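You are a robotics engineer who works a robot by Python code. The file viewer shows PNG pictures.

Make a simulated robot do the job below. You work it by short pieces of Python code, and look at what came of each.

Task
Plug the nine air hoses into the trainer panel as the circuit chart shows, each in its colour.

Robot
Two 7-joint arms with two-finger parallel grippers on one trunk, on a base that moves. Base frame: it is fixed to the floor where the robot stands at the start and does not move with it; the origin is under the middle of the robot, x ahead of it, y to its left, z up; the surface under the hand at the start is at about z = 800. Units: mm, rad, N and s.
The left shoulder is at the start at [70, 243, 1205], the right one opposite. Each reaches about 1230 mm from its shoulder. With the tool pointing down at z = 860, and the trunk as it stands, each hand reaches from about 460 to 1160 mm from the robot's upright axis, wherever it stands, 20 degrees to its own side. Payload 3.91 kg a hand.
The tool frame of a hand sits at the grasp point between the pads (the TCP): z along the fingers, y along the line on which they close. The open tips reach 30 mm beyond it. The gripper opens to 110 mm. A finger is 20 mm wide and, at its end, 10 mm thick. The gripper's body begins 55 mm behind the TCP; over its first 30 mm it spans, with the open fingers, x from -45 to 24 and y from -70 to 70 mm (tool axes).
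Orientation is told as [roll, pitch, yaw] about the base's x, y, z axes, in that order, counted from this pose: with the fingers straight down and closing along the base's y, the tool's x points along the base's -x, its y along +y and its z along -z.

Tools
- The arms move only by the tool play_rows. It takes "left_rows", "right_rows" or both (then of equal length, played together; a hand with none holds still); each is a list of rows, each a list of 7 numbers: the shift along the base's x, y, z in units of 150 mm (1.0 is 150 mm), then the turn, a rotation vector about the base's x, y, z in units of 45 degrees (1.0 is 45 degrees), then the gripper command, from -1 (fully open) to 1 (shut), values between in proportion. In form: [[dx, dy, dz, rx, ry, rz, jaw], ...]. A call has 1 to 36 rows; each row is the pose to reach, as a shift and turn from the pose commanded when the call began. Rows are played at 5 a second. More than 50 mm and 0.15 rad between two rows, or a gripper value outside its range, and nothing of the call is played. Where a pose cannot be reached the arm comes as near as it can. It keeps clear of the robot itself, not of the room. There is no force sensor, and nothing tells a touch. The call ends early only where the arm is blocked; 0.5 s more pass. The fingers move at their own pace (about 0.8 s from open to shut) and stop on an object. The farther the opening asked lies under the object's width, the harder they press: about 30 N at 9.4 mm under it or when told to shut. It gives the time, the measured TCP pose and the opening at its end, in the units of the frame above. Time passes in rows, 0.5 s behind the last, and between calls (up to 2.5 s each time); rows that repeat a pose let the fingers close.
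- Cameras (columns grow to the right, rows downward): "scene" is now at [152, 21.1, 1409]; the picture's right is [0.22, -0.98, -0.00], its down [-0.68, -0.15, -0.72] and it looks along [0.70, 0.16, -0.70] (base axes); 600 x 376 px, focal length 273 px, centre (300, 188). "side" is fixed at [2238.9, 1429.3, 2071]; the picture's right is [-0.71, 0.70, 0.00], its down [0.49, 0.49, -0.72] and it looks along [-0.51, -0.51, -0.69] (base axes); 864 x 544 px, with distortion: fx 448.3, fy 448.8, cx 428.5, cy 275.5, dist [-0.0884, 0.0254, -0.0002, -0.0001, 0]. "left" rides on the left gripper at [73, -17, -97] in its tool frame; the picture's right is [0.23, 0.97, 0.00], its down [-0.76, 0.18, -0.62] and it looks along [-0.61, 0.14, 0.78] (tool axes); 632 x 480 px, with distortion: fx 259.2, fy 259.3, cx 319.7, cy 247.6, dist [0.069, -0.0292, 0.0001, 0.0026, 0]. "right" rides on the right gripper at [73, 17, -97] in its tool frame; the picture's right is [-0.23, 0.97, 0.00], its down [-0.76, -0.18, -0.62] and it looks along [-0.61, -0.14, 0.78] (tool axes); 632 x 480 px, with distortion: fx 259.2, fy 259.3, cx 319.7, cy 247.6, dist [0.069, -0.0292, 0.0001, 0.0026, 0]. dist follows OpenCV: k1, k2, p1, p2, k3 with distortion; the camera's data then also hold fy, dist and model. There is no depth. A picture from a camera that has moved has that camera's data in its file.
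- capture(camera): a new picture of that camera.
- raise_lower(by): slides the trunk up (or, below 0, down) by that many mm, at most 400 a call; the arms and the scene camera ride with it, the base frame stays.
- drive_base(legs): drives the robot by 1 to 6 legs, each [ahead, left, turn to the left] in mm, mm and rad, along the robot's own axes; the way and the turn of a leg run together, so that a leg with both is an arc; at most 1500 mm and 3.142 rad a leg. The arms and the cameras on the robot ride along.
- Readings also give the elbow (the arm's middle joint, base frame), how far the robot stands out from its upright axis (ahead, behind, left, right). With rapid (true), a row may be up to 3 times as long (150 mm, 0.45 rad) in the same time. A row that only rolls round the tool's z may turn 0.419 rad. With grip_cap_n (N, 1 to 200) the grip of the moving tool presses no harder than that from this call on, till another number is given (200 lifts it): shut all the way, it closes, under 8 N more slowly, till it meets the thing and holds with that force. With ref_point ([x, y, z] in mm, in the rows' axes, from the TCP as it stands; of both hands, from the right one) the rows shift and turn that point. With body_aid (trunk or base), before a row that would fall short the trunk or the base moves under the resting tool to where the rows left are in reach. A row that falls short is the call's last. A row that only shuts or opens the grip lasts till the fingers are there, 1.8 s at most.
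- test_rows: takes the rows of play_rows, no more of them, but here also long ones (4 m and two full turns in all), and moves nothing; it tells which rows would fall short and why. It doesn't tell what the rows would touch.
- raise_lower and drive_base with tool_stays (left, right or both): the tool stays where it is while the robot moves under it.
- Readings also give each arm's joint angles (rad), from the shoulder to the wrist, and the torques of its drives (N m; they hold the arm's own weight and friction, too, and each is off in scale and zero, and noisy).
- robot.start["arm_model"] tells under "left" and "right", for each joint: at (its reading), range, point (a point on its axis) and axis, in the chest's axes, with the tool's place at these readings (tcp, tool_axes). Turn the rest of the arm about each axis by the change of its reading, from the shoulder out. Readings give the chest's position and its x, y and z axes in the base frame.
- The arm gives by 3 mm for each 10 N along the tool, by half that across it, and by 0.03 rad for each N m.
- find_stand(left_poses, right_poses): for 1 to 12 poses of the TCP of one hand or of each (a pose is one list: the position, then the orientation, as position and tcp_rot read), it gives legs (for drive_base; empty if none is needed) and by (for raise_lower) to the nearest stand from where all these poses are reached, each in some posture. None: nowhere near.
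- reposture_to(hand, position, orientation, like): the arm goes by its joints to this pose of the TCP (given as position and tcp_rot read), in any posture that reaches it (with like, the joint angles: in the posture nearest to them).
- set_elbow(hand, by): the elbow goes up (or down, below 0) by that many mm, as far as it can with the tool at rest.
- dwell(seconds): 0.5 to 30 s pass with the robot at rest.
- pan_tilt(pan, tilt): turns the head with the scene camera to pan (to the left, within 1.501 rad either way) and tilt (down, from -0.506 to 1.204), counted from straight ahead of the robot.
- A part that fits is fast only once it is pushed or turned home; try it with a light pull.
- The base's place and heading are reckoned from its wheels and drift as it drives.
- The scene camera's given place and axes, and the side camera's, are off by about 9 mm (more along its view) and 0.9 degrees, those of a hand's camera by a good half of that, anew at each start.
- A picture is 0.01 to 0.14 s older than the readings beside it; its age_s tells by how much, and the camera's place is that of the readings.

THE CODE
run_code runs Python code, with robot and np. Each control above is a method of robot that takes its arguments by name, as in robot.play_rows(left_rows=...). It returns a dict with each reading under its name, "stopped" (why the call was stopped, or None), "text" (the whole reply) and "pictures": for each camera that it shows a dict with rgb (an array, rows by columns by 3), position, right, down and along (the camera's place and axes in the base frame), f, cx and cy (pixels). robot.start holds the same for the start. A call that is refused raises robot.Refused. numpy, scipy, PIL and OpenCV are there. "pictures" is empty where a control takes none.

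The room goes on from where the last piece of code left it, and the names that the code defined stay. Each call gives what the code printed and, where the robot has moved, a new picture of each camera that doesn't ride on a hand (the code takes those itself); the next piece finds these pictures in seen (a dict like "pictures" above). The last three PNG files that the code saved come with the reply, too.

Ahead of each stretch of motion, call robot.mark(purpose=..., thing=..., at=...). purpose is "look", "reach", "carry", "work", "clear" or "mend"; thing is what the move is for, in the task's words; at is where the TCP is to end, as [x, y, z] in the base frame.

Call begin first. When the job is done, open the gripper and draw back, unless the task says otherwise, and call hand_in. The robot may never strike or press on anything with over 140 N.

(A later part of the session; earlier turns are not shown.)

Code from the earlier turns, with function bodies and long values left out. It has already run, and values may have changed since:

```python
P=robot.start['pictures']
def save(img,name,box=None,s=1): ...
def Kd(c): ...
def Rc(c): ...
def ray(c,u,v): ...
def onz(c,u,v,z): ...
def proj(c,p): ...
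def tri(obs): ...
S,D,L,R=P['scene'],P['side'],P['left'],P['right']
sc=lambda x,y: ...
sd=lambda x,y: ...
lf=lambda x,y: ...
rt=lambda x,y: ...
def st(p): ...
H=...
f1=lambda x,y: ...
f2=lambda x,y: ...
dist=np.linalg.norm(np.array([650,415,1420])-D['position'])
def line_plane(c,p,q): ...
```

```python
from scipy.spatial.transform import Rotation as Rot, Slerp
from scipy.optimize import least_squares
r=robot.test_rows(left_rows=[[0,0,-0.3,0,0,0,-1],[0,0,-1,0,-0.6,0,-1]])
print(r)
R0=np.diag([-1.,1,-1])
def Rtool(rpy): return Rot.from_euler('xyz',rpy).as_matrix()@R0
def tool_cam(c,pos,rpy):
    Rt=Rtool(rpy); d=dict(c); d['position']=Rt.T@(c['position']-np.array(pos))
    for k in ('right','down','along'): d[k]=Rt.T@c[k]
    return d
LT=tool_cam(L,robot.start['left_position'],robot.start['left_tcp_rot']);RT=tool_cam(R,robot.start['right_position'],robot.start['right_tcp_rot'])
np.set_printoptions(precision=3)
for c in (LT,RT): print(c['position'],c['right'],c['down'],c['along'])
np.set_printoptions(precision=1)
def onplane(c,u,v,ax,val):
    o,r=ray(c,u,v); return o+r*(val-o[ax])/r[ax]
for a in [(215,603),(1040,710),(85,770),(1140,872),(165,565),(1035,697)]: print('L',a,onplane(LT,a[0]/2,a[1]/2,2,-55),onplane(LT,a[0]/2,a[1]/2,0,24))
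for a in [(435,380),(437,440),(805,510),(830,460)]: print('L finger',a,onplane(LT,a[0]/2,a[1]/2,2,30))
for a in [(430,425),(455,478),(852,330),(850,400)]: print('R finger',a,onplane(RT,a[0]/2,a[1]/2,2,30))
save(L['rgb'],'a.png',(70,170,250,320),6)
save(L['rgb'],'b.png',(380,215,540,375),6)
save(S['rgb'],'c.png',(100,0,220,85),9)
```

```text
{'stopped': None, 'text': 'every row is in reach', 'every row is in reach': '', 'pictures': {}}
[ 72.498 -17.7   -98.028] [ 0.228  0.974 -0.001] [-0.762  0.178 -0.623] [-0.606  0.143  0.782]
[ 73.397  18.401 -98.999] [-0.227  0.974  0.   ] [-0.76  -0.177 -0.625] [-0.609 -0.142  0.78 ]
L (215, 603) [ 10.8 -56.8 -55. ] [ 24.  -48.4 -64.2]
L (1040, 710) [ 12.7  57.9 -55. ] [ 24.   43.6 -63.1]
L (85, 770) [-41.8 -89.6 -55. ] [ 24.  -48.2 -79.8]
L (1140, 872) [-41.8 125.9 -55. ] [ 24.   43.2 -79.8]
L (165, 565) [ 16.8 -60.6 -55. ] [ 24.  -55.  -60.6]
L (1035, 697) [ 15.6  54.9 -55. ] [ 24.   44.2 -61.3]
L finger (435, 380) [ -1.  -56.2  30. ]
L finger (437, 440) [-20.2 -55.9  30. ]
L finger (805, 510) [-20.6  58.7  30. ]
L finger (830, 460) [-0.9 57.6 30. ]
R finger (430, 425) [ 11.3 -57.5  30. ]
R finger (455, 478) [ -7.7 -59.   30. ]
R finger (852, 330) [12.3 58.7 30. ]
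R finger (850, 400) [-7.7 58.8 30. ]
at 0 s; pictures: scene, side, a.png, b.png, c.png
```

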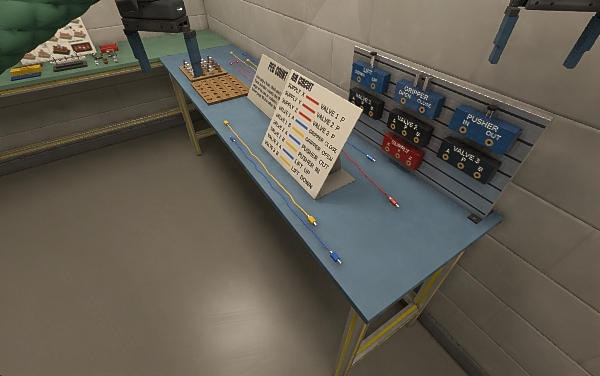

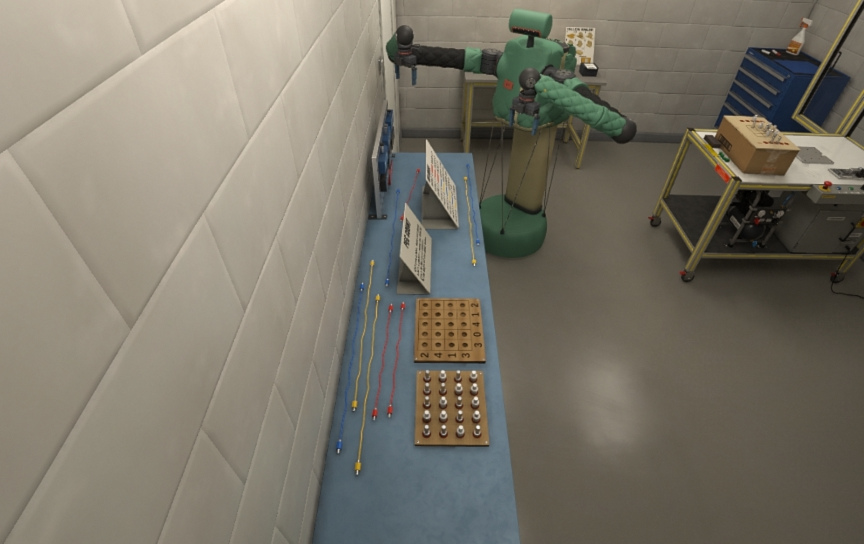

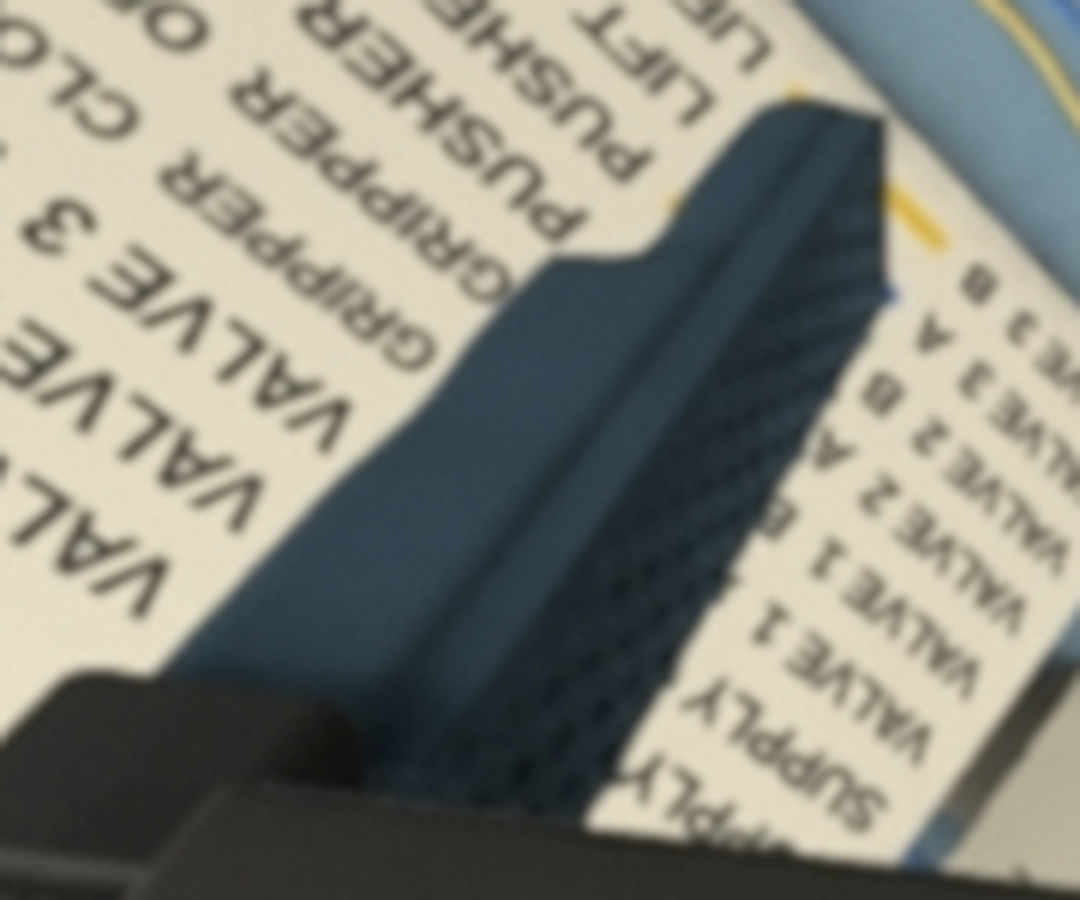

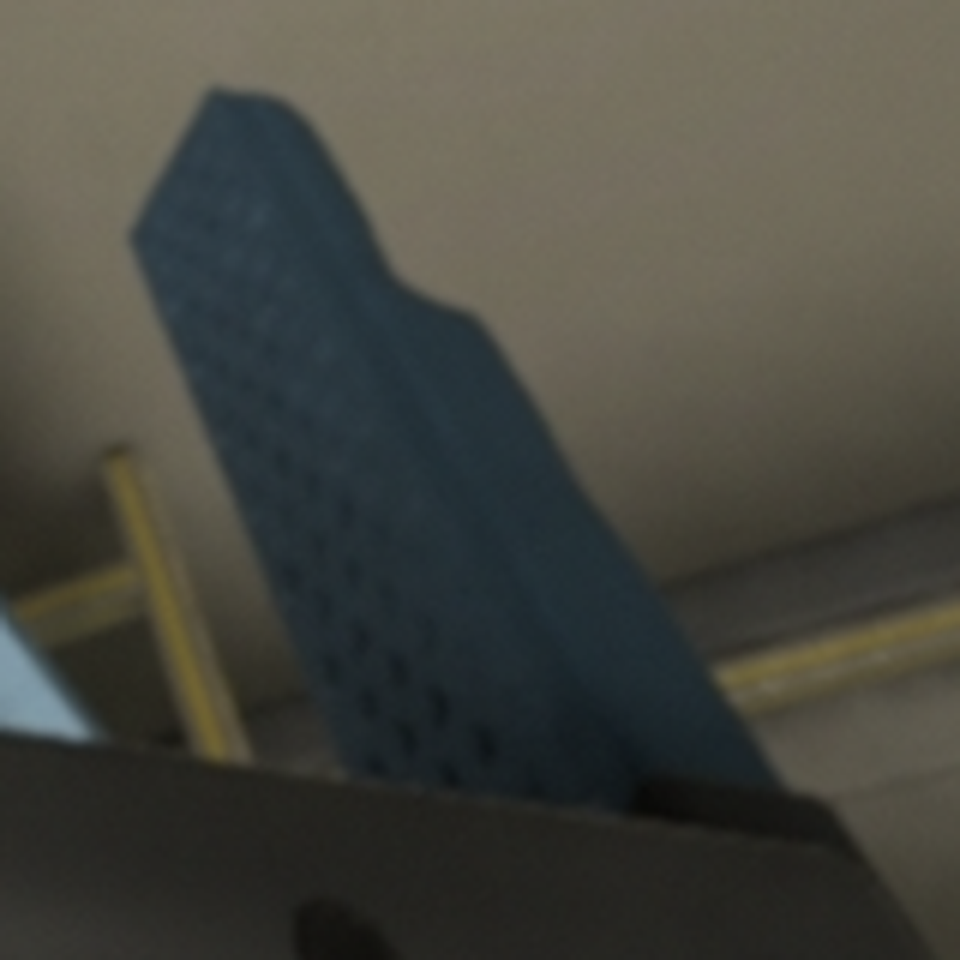

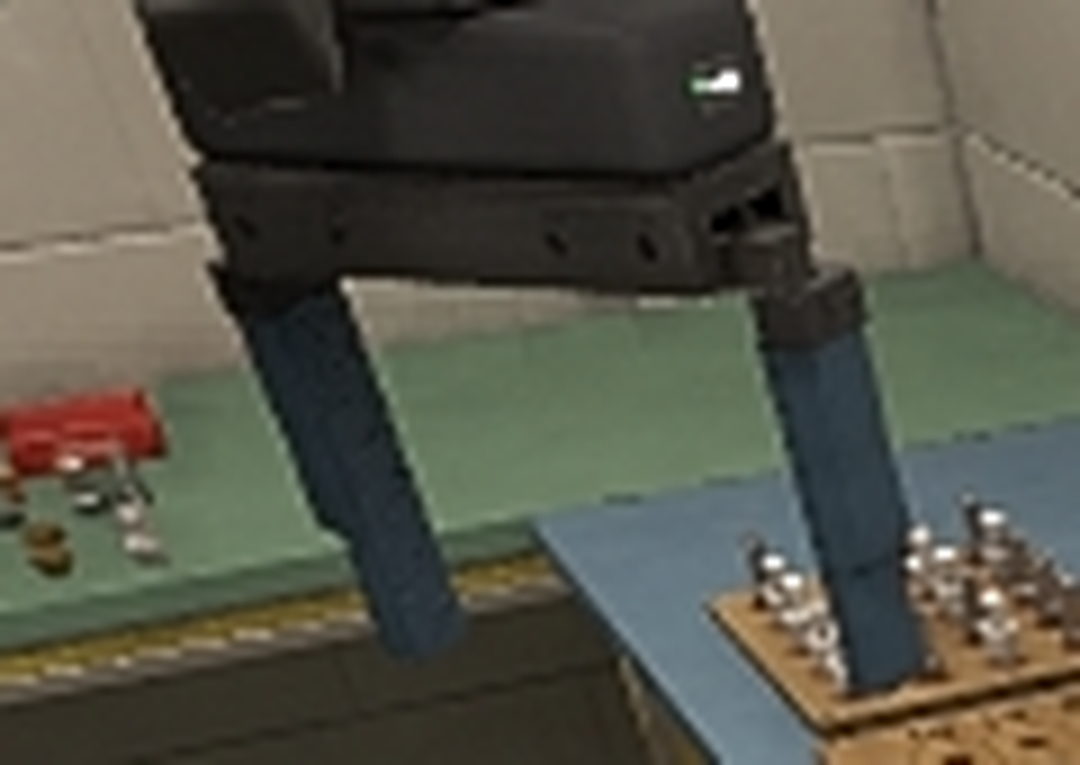

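```python
AM=robot.start['arm_model']
def rv(a): return Rot.from_rotvec(a).as_matrix()
def skew(a): return np.array([[0,-a[2],a[1]],[a[2],0,-a[0]],[-a[1],a[0],0]])
class Arm:
    def __init__(s,h):
        m=AM[h]; s.h=h; s.at=np.array(m['at']); s.rng=np.array(m['range']); s.pt=np.array(m['point']); a=np.array(m['axis']); s.ax=a/np.linalg.norm(a,axis=1)[:,None]
        s.tcp=np.array(m['tcp']); s.R=Rot.from_matrix(np.array(m['tool_axes']).T).as_matrix(); s.K=[skew(a) for a in s.ax]
    def fk(s,q):
        Rm=np.eye(3);t=np.zeros(3);P=[];A=[]
        for i in range(7):
            P.append(Rm@s.pt[i]+t);A.append(Rm@s.ax[i]);d=q[i]-s.at[i];K=s.K[i]
            Ri=np.eye(3)+np.sin(d)*K+(1-np.cos(d))*K@K
            t=t+Rm@(s.pt[i]-Ri@s.pt[i]);Rm=Rm@Ri
        return Rm@s.tcp+t,Rm@s.R,np.array(P),np.array(A)
    def ik(s,p,Rt,q0,it=40,W=None):
        q=np.array(q0,float)
        for k in range(it):
            x,Rm,P,A=s.fk(q);e=np.r_[(p-x)/300,Rot.from_matrix(Rt@Rm.T).as_rotvec()]
            if np.linalg.norm(e)<2e-4:break
            J=np.vstack([np.cross(A,x-P).T/300,A.T]);w=np.ones(7) if W is None else np.array(W,float)
            for _ in range(3):
                dq=w*(J.T@np.linalg.solve((J*w)@J.T+1e-4*np.eye(6),e));dq*=min(1,0.3/np.abs(dq).max())
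                bad=((q<=s.rng[:,0]+1e-6)&(dq<0))|((q>=s.rng[:,1]-1e-6)&(dq>0))
                if not bad.any():break
                w[bad]=0
            q=np.clip(q+dq,s.rng[:,0],s.rng[:,1])
        return q,np.linalg.norm(e)
ARM={h:Arm(h) for h in('left','right')}
# world frame W: X toward the wall, Y along the bench to the left
def Rz(a): return rv([0,0,a])
def plugR(yaw,th=30,roll=0):
    # tool rotation for a plug whose tip points along yaw; tool pitched th from vertical; roll>0 leans the hand to the plug's right
    return Rz(np.radians(yaw))@rv([np.radians(roll),0,0])@rv([0,-np.radians(th),0])@R0
print(plugR(0,30,0)[:,2].round(2).tolist(),plugR(0,30,30)[:,2].round(2).tolist())
# room points
def grid(o,a,b,d=12):
    o,a,b=[np.array(v,float) for v in(o,a,b)]
    u=np.linspace(0,1,int(np.linalg.norm(a)/d)+2);v=np.linspace(0,1,int(np.linalg.norm(b)/d)+2)
    return (o+u[:,None,None]*a+v[None,:,None]*b).reshape(-1,3)
def box(lo,hi,d=12):
    lo=np.array(lo,float);hi=np.array(hi,float);e=np.diag(hi-lo);o=[]
    for i in range(3):
        j,k=(i+1)%3,(i+2)%3;o+=[grid(lo,e[j],e[k],d),grid(lo+e[i],e[j],e[k],d)]
    return np.vstack(o)
ROOM={'chart':np.vstack([grid([443,596,800],[0,360,0],[147,0,258]),grid([443,596,802],[0,360,0],[165,0,0])]),
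'peg':np.vstack([grid([570,1080,800],[0,290,0],[105,0,178])]),
'panel':np.vstack([box([803,265,800],[823,872,1118])]+[box([771,a,z0],[803,b,z1]) for a,b,z0,z1 in[(300,450,915,985),(515,665,915,985),(715,865,915,985),(300,450,1008,1080),(505,655,1008,1080),(705,855,1008,1080),(485,635,828,898)]]),
'pegs':box([395,1720,800],[618,1995,860],20)}
def segd(P,a,b):
    d=b-a;t=np.clip((P-a)@d/(d@d),0,1);return np.linalg.norm(P-a-t[:,None]*d,axis=1)
def boxd(Q,lo,hi): return np.linalg.norm(np.maximum(np.maximum(np.array(lo)-Q,Q-np.array(hi)),0),axis=1)
def chestW(X0,Y0,h,head=0): 
    Rm=Rz(head);return np.array([X0,Y0,1200+h])+Rm@np.array([21,0,-2.]),Rm
def swivel_family(h,p,Rt,cp,cR,q0,n=60):
    A=ARM[h];pc=cR.T@(p-cp);Rc_=cR.T@Rt
    q,e=A.ik(pc,Rc_,q0,150)
    if e>2e-3: return []
    out=[q]
    for sg in(1,-1):
        qq=q.copy();prev=None
        for i in range(n):
            x,Rm,P_,Ax=A.fk(qq);J=np.vstack([np.cross(Ax,x-P_).T/300,Ax.T]);nv=np.linalg.svd(J)[2][-1]
            if prev is None:
                if sg==1: first=nv.copy()
                nv=nv*np.sign(nv@first)*sg
            else: nv=nv*np.sign(nv@prev)
            prev=nv;qn=qq+0.12*nv
            if (qn<A.rng[:,0]).any() or (qn>A.rng[:,1]).any():break
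            qq,e=A.ik(pc,Rc_,qn)
            out=out+[qq] if sg==1 else [qq]+out
    return out
def armclear(h,q,cp,cR):
    x,Rm,P_,Ax=ARM[h].fk(q);P_=P_@cR.T+cp;res={}
    for k,G in ROOM.items():
        res[k]=min(segd(G,P_[5],P_[3]).min()-52,segd(G,P_[1],P_[3]).min()-62)
    res['wall']=875-max(P_[5][0]+45,P_[3][0]+62)
    return P_[3],res
q0={h:np.array(robot.start[h+'_joint angles']) for h in ARM}
def show(h,pl,Rt,X0,Y0,hh,step=3):
    p=np.array(pl)-Rt[:,2]*27;cp,cR=chestW(X0,Y0,hh)
    fam=swivel_family(h,p,Rt,cp,cR,q0[h]);print(h,pl,len(fam))
    for q in fam[::step]:
        el,res=armclear(h,q,cp,cR);k=min(res,key=res.get);print('   ',np.round(q,2).tolist(),el.round(),k,round(res[k]))
show('left',[735,790,935],plugR(0),-40,600,250)
show('right',[636,450,808],plugR(-99),-40,280,250)
show('left',[640,464,808],plugR(90),-40,280,250)
show('left',[735,510,850],plugR(0,30,25),-40,280,250)
show('right',[735,375,935],plugR(0),-40,280,250)
```

```text
[0.5, 0.0, -0.87] [0.5, 0.43, -0.75]
left [735, 790, 935] 40
    [0.18, -0.37, 0.21, 1.88, -0.27, -1.47, -0.3] [174. 654. 959.] chart -3
    [0.16, -0.17, 0.04, 1.88, -0.15, -1.52, -0.09] [166. 751. 930.] chart -6
    [0.17, 0.03, -0.12, 1.88, -0.01, -1.54, 0.13] [172. 853. 924.] chart -7
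    [0.21, 0.22, -0.29, 1.88, 0.12, -1.52, 0.34] [189. 951. 940.] chart -6
    [0.28, 0.4, -0.47, 1.88, 0.24, -1.49, 0.54] [ 217. 1038.  976.] chart -3
    [0.39, 0.56, -0.67, 1.88, 0.35, -1.43, 0.73] [ 252. 1108. 1028.] chart 2
    [0.54, 0.68, -0.89, 1.88, 0.44, -1.36, 0.91] [ 290. 1159. 1088.] chart 9
    [0.72, 0.76, -1.13, 1.88, 0.51, -1.28, 1.06] [ 327. 1190. 1150.] chart 16
    [0.91, 0.81, -1.38, 1.88, 0.57, -1.2, 1.2] [ 363. 1206. 1211.] chart 21
    [1.1, 0.81, -1.64, 1.88, 0.61, -1.12, 1.33] [ 397. 1209. 1272.] chart 23
    [1.3, 0.79, -1.89, 1.88, 0.64, -1.04, 1.47] [ 430. 1200. 1333.] chart 23
    [1.48, 0.72, -2.13, 1.88, 0.66, -0.94, 1.62] [ 463. 1176. 1396.] chart 23
    [1.64, 0.62, -2.36, 1.88, 0.66, -0.83, 1.79] [ 495. 1136. 1459.] chart 23
    [1.77, 0.49, -2.56, 1.88, 0.64, -0.72, 2.0] [ 522. 1080. 1518.] chart 23
right [636, 450, 808] 20
    [0.73, -0.1, -1.26, 1.11, -2.64, 1.99, -0.34] [ 410.  125. 1063.] chart 41
    [0.85, -0.07, -1.45, 1.11, -2.4, 1.92, -0.22] [ 450.  112. 1102.] chart 42
    [0.98, -0.07, -1.65, 1.11, -2.16, 1.81, -0.13] [ 486.  111. 1150.] chart 42
    [1.1, -0.09, -1.86, 1.11, -1.94, 1.69, -0.07] [ 515.  122. 1202.] chart 42
    [1.22, -0.14, -2.07, 1.11, -1.72, 1.55, -0.03] [ 535.  146. 1256.] chart 42
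    [1.33, -0.22, -2.28, 1.11, -1.5, 1.41, -0.03] [ 543.  182. 1308.] chart 41
    [1.43, -0.32, -2.48, 1.11, -1.28, 1.27, -0.05] [ 539.  226. 1353.] chart 39
left [640, 464, 808] 21
    [1.37, 0.41, -2.24, 1.62, 1.19, -1.37, 2.99] [ 534.  712. 1332.] chart 68
    [1.22, 0.5, -2.01, 1.62, 1.05, -1.52, 2.92] [ 499.  749. 1271.] chart 37
    [1.06, 0.54, -1.78, 1.62, 0.91, -1.66, 2.83] [ 459.  770. 1212.] chart 17
    [0.89, 0.55, -1.54, 1.62, 0.76, -1.77, 2.73] [ 417.  775. 1154.] chart 17
    [0.73, 0.53, -1.31, 1.62, 0.6, -1.87, 2.61] [ 373.  766. 1099.] chart 23
    [0.58, 0.48, -1.1, 1.62, 0.42, -1.94, 2.47] [ 329.  744. 1049.] chart 35
    [0.45, 0.41, -0.89, 1.62, 0.23, -1.99, 2.31] [ 286.  709. 1004.] chart 51
left [735, 510, 850] 38
    [1.56, 0.42, -2.5, 1.73, 0.7, -1.11, 1.74] [ 544.  720. 1420.] chart 61
    [1.43, 0.54, -2.28, 1.73, 0.62, -1.22, 1.58] [ 510.  777. 1363.] chart 38
    [1.27, 0.63, -2.04, 1.73, 0.53, -1.31, 1.43] [ 472.  814. 1302.] chart 17
    [1.09, 0.68, -1.79, 1.73, 0.43, -1.39, 1.28] [ 431.  834. 1243.] chart 4
    [0.91, 0.7, -1.54, 1.73, 0.34, -1.45, 1.14] [ 390.  840. 1184.] chart 2
    [0.73, 0.67, -1.3, 1.73, 0.23, -1.49, 0.99] [ 347.  832. 1127.] chart 6
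    [0.56, 0.62, -1.05, 1.73, 0.12, -1.52, 0.83] [ 302.  808. 1072.] chart 13
    [0.41, 0.52, -0.82, 1.73, -0.01, -1.53, 0.66] [ 257.  769. 1019.] chart 25
    [0.28, 0.4, -0.61, 1.73, -0.14, -1.51, 0.48] [214. 711. 972.] chart 42
    [0.19, 0.24, -0.41, 1.73, -0.28, -1.47, 0.29] [177. 635. 938.] chart 65
    [0.13, 0.06, -0.23, 1.73, -0.41, -1.4, 0.1] [150. 546. 919.] chart 91
    [0.1, -0.13, -0.05, 1.73, -0.53, -1.31, -0.09] [136. 449. 921.] panel 93
    [0.11, -0.32, 0.13, 1.73, -0.64, -1.19, -0.28] [138. 354. 943.] panel 93
right [735, 375, 935] 20
    [0.74, 0.27, -1.18, 1.68, -2.83, 1.52, -1.99] [ 413.  -75. 1071.] panel 99
    [0.91, 0.32, -1.39, 1.68, -2.69, 1.45, -1.82] [ 462.  -98. 1136.] panel 99
    [1.09, 0.33, -1.61, 1.68, -2.57, 1.36, -1.66] [ 506. -103. 1209.] panel 99
    [1.27, 0.3, -1.84, 1.68, -2.46, 1.25, -1.5] [ 541.  -91. 1286.] panel 99
    [1.44, 0.24, -2.05, 1.68, -2.36, 1.13, -1.35] [ 567.  -59. 1365.] panel 99
    [1.59, 0.14, -2.26, 1.68, -2.27, 0.98, -1.2] [ 580.   -9. 1440.] panel 99
    [1.72, 0.0, -2.46, 1.68, -2.2, 0.82, -1.04] [ 579.   58. 1507.] panel 99
at 0 s; pictures: none, as the robot has not moved
```

```python
def W0(p): p=np.array(p,float); return np.array([(p[0]-p[1])/2**.5,(p[0]+p[1])/2**.5,p[2]])
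for a in [(688,281),(655,226),(580,168)]: print('floor',W0(onz(D,*a,0)))
print('green table',W0(onz(S,158,57,800)),W0(onz(S,5,88,800)),W0(onz(S,199,155,0)))
for Y0 in (200,):
  for hh in (200,):
    print('---',Y0,hh)
    show('right',[636,450,808],plugR(-99),-40,Y0,hh)
    show('right',[560,-20,830],plugR(-90),-40,Y0,hh)
    show('left',[620,400,808],plugR(80),-40,Y0,hh)
    show('left',[735,510,850],plugR(0,30,25),-40,Y0,hh)
    show('right',[735,375,935],plugR(0),-40,Y0,hh)
show('right',[735,610,850],plugR(0,30,25),-40,550,200)
```

```text
floor [-1181.2   481.8     0. ]
floor [-1173.7  -125.5     0. ]
floor [-792.8 -980.3    0. ]
green table [ 313.2 2137.8  800. ] [-451.3 2091.8  800. ] [ 368.5 2143.9    0. ]
--- 200 200
right [636, 450, 808] 16
    [0.84, -0.22, -1.34, 1.0, -2.5, 2.0, -0.27] [ 437.  111. 1063.] chart 42
    [0.96, -0.21, -1.53, 1.0, -2.25, 1.91, -0.17] [ 470.  104. 1104.] chart 42
    [1.08, -0.21, -1.73, 1.0, -2.01, 1.8, -0.1] [ 498.  107. 1151.] chart 42
    [1.2, -0.25, -1.94, 1.0, -1.77, 1.68, -0.06] [ 517.  122. 1202.] chart 42
    [1.31, -0.3, -2.15, 1.0, -1.54, 1.55, -0.05] [ 526.  147. 1253.] chart 41
    [1.41, -0.38, -2.35, 1.0, -1.31, 1.42, -0.07] [ 523.  181. 1299.] chart 40
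right [560, -20, 830] 17
    [1.63, 0.39, -2.5, 1.92, -1.86, 1.23, 0.05] [ 549. -230. 1404.] panel 247
    [1.49, 0.53, -2.3, 1.92, -1.96, 1.42, -0.01] [ 519. -291. 1341.] panel 247
    [1.33, 0.62, -2.08, 1.92, -2.07, 1.58, -0.09] [ 482. -333. 1276.] panel 247
    [1.15, 0.68, -1.85, 1.92, -2.18, 1.72, -0.18] [ 441. -357. 1213.] panel 247
    [0.96, 0.71, -1.61, 1.92, -2.3, 1.85, -0.28] [ 399. -366. 1152.] panel 247
    [0.78, 0.7, -1.38, 1.92, -2.43, 1.95, -0.39] [ 356. -362. 1094.] panel 247
left [620, 400, 808] 21
    [1.58, 0.36, -2.46, 1.8, 1.22, -1.23, 3.0] [ 554.  612. 1379.] panel 118
    [1.44, 0.49, -2.25, 1.8, 1.1, -1.4, 2.92] [ 525.  669. 1317.] chart 101
    [1.28, 0.58, -2.02, 1.8, 0.98, -1.56, 2.83] [ 489.  708. 1253.] chart 68
    [1.11, 0.63, -1.79, 1.8, 0.86, -1.69, 2.73] [ 449.  729. 1190.] chart 53
    [0.93, 0.64, -1.56, 1.8, 0.72, -1.8, 2.62] [ 408.  735. 1130.] chart 54
    [0.75, 0.62, -1.33, 1.8, 0.58, -1.89, 2.49] [ 364.  727. 1072.] chart 61
    [0.59, 0.57, -1.11, 1.8, 0.42, -1.96, 2.35] [ 320.  707. 1018.] chart 73
left [735, 510, 850] 40
    [1.67, 0.55, -2.55, 1.82, 0.67, -1.06, 1.68] [ 512.  708. 1421.] chart 63
    [1.54, 0.68, -2.33, 1.82, 0.61, -1.17, 1.52] [ 475.  763. 1363.] chart 41
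    [1.37, 0.78, -2.08, 1.82, 0.55, -1.26, 1.37] [ 438.  797. 1304.] chart 23
    [1.18, 0.83, -1.83, 1.82, 0.48, -1.33, 1.23] [ 401.  816. 1247.] chart 13
    [0.99, 0.85, -1.58, 1.82, 0.41, -1.39, 1.1] [ 365.  822. 1191.] chart 12
    [0.8, 0.83, -1.32, 1.82, 0.33, -1.44, 0.97] [ 329.  816. 1136.] chart 14
    [0.61, 0.78, -1.07, 1.82, 0.24, -1.49, 0.83] [ 292.  799. 1079.] chart 19
    [0.45, 0.69, -0.83, 1.82, 0.13, -1.52, 0.67] [ 255.  766. 1022.] chart 27
    [0.31, 0.57, -0.61, 1.82, 0.02, -1.53, 0.49] [218. 714. 966.] chart 40
    [0.22, 0.41, -0.41, 1.82, -0.11, -1.52, 0.3] [185. 644. 918.] chart 60
    [0.15, 0.23, -0.22, 1.82, -0.24, -1.48, 0.1] [162. 556. 884.] chart 85
    [0.13, 0.03, -0.05, 1.82, -0.37, -1.42, -0.11] [150. 458. 869.] panel 93
    [0.13, -0.16, 0.12, 1.82, -0.48, -1.33, -0.31] [153. 358. 876.] panel 93
    [0.18, -0.36, 0.3, 1.82, -0.58, -1.22, -0.5] [169. 263. 904.] panel 93
right [735, 375, 935] 22
    [0.78, 0.12, -1.15, 1.62, -2.85, 1.61, -1.99] [ 433.  -77. 1027.] panel 99
    [0.94, 0.18, -1.35, 1.62, -2.69, 1.55, -1.82] [ 482. -103. 1091.] panel 99
    [1.11, 0.2, -1.56, 1.62, -2.54, 1.46, -1.67] [ 524. -113. 1165.] panel 99
    [1.28, 0.18, -1.77, 1.62, -2.4, 1.34, -1.52] [ 556. -105. 1245.] panel 99
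    [1.46, 0.13, -1.98, 1.62, -2.27, 1.2, -1.38] [ 576.  -79. 1327.] panel 99
    [1.61, 0.04, -2.18, 1.62, -2.16, 1.05, -1.25] [ 582.  -35. 1407.] panel 99
    [1.76, -0.08, -2.37, 1.62, -2.05, 0.87, -1.13] [ 572.   26. 1478.] panel 99
    [1.88, -0.23, -2.55, 1.62, -1.95, 0.68, -1.0] [ 545.  100. 1533.] panel 99
right [735, 610, 850] 29
    [1.65, 0.18, -2.5, 1.73, -2.86, 0.54, -0.44] [ 577.  230. 1417.] chart 31
    [1.56, 0.29, -2.35, 1.73, -2.75, 0.59, -0.7] [ 566.  178. 1370.] chart 31
    [1.43, 0.38, -2.17, 1.73, -2.67, 0.66, -0.95] [ 546.  132. 1313.] chart 31
    [1.29, 0.46, -1.96, 1.73, -2.63, 0.74, -1.18] [ 518.   99. 1249.] chart 31
    [1.12, 0.5, -1.74, 1.73, -2.61, 0.82, -1.39] [ 482.   79. 1182.] chart 31
    [0.94, 0.51, -1.51, 1.73, -2.62, 0.9, -1.58] [ 440.   76. 1115.] chart 31
    [0.76, 0.48, -1.28, 1.73, -2.65, 0.99, -1.76] [ 394.   88. 1051.] chart 31
    [0.59, 0.41, -1.05, 1.73, -2.69, 1.07, -1.95] [343. 119. 991.] chart 31
    [0.44, 0.31, -0.83, 1.73, -2.75, 1.15, -2.14] [291. 168. 939.] chart 31
    [0.31, 0.17, -0.62, 1.73, -2.83, 1.22, -2.35] [240. 237. 900.] chart 31
at 0 s; pictures: none, as the robot has not moved
```

```python
LOG=[]; ST=dict(robot.start)
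def upd(r):
    global ST
    for k,v in r.items():
        if k not in('pictures','text'): ST[k]=v
    LOG.append({k:v for k,v in r.items() if k!='pictures'})
    if r.get('stopped'): print('STOPPED:',r['stopped'])
    return r
SHOTS=[]
def keep(name,c,st_,tag):
    e=dict(c);e['cam']=name;e['tag']=tag;e['st']={k:v for k,v in st_.items() if k not in('pictures','text','arm_model')};SHOTS.append(e);return e
for k,v in P.items(): keep(k,v,robot.start,'start')
def snap(name,tag=''):
    r=robot.capture(camera=name)
    for k,v in r.items():
        if k not in('pictures','text'): ST[k]=v
    return keep(name,r['pictures'][name],ST,tag)
def leg_to(dx,dy,dth):
    if abs(dth)<1e-4: return [dx,dy,dth]
    V=np.array([[np.sin(dth),-(1-np.cos(dth))],[1-np.cos(dth),np.sin(dth)]])/dth
    a=np.linalg.solve(V,[dx,dy]);return [float(a[0]),float(a[1]),float(dth)]
lg=leg_to(113,173,-np.pi/4+0.003);print(lg)
robot.mark(purpose='reach',thing='red hose in front of the panel',at=[768,-131,835])
r=upd(robot.drive_base(legs=[lg]));print(r['text'])
for n in('scene','left','right','side'):
    c=snap(n,'stand1')
    if n!='side': save(c['rgb'],n+'.png',None,2)
```

```text
[39.498494381531465, 208.28900812723066, -0.7823981633974483]
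t: 2.6
left_position: [872.9, -9.0, 1226.8]
left_tcp_rot: [0.0, 0.001, -0.802]
left_gripper_width: 109.8
left_joint angles: [1.491, 1.145, -1.03, 1.955, 1.719, -2.012, 0.834]
left_joint torques: [28.87, 3.1, 13.0, -0.24, 0.27, -0.45, -0.09]
left_elbow: [857.4, 447.8, 1206.5]
right_position: [424.4, -526.3, 1270.8]
right_tcp_rot: [-0.002, 0.001, -0.8]
right_gripper_width: 109.9
right_joint angles: [1.639, 0.864, -1.147, 1.836, -1.396, 2.012, -2.122]
right_joint torques: [41.47, -1.31, 12.78, -0.22, 0.02, 0.15, -0.49]
right_elbow: [-28.4, -578.1, 1245.9]
trunk travel left (down, up): [-650.0, 290.0]
robot x, y, heading: [116.3, 177.4, -0.805]
stands out: [786.0, 270.0, 816.0, 726.0]
chest position: [121.4, 172.5, 1204.5]
chest axes: [[0.6962, -0.7178, -0.0088], [0.7178, 0.6962, -0.0005], [0.0065, -0.006, 1.0]]
head pan, tilt: [0.216, 0.763]
at 3 s; pictures: scene, side, scene.png, left.png, right.png
```

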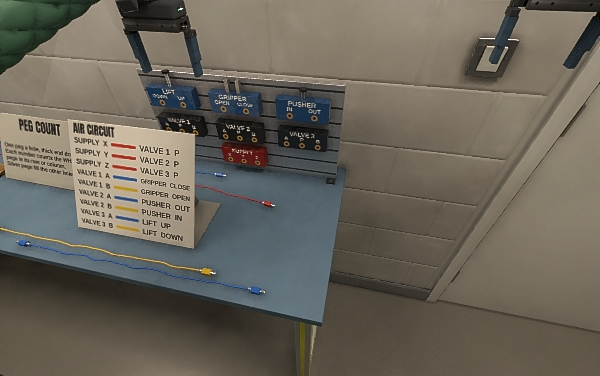

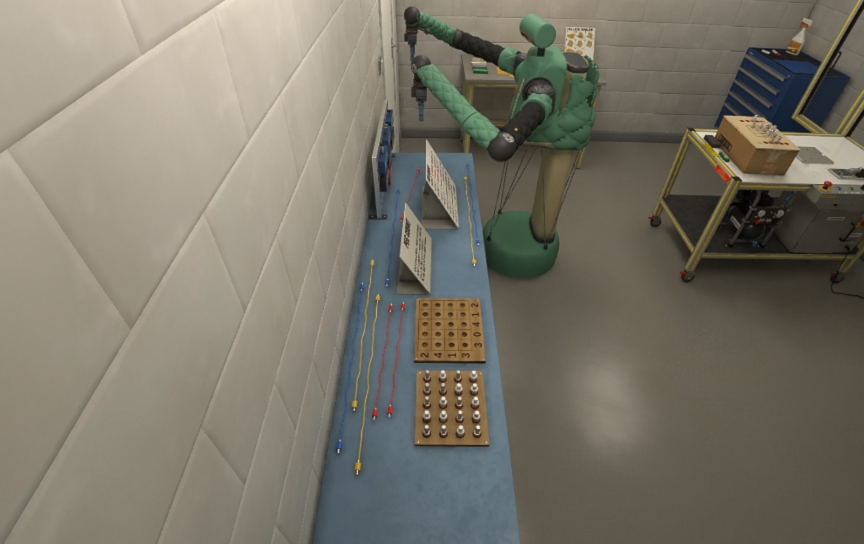

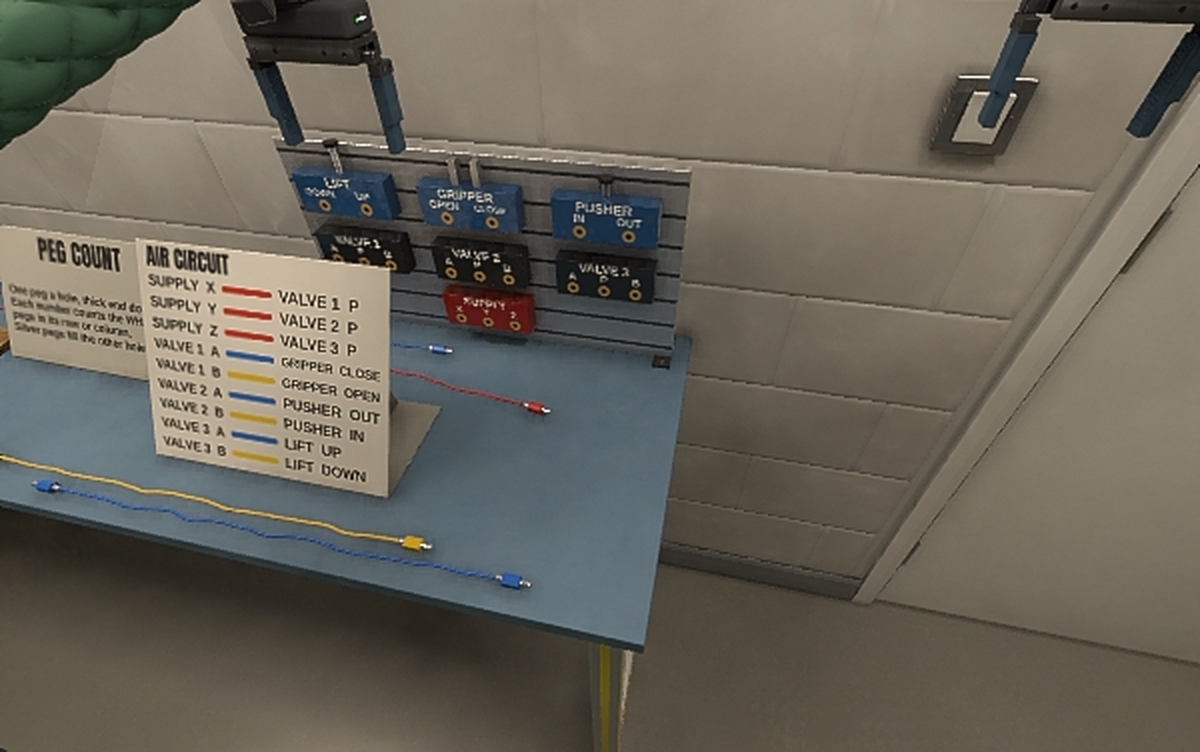

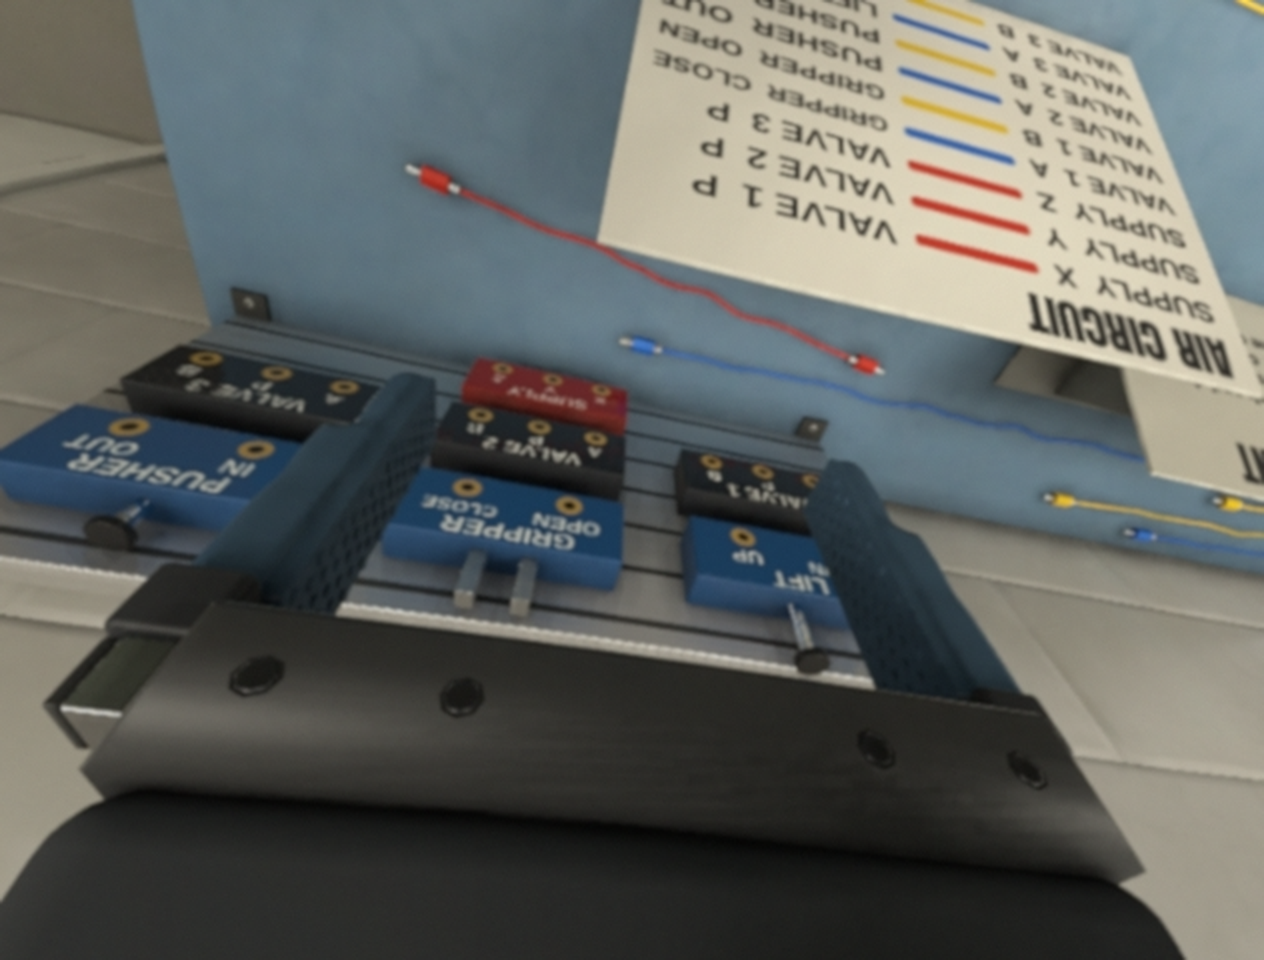

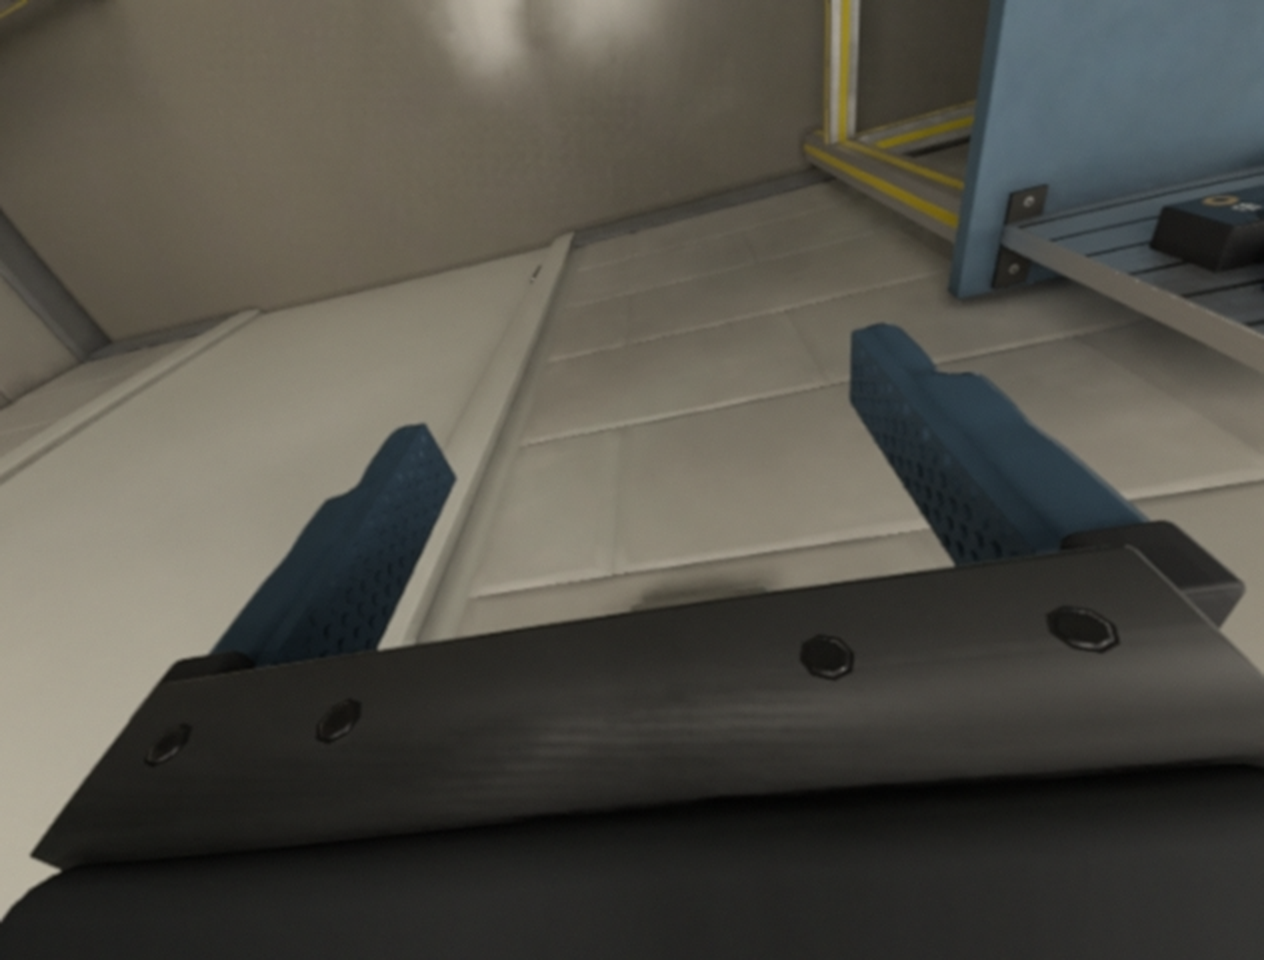

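```python
for i,s in enumerate(SHOTS): print(i,s['cam'],s['tag'])
for s in SHOTS:
    if s['cam'] in('left','right'):
        c=tool_cam(s,s['st'][s['cam']+'_position'],s['st'][s['cam']+'_tcp_rot']);print(s['cam'],c['position'].round(2).tolist(),c['along'].round(4).tolist(),c['right'].round(4).tolist())
save(SHOTS[4]['rgb'],'a.png',(135,60,350,190),6)
save(SHOTS[5]['rgb'],'b.png',(0,130,230,290),6)
save(SHOTS[5]['rgb'],'c.png',(210,150,450,320),6)
```

```text
0 scene start
1 right start
2 left start
3 side start
4 scene stand1
5 left stand1
6 right stand1
7 side stand1
right [73.4, 18.4, -99.0] [-0.6089, -0.1419, 0.7804] [-0.2265, 0.974, 0.0003]
left [72.5, -17.7, -98.03] [-0.6064, 0.1429, 0.7823] [0.2283, 0.9736, -0.0009]
left [73.99, -17.7, -98.13] [-0.6046, 0.1418, 0.7837] [0.2287, 0.9735, 0.0003]
right [72.6, 15.72, -96.96] [-0.6064, -0.1415, 0.7824] [-0.2274, 0.9739, -0.0001]
at 3 s; pictures: a.png, b.png, c.png
```

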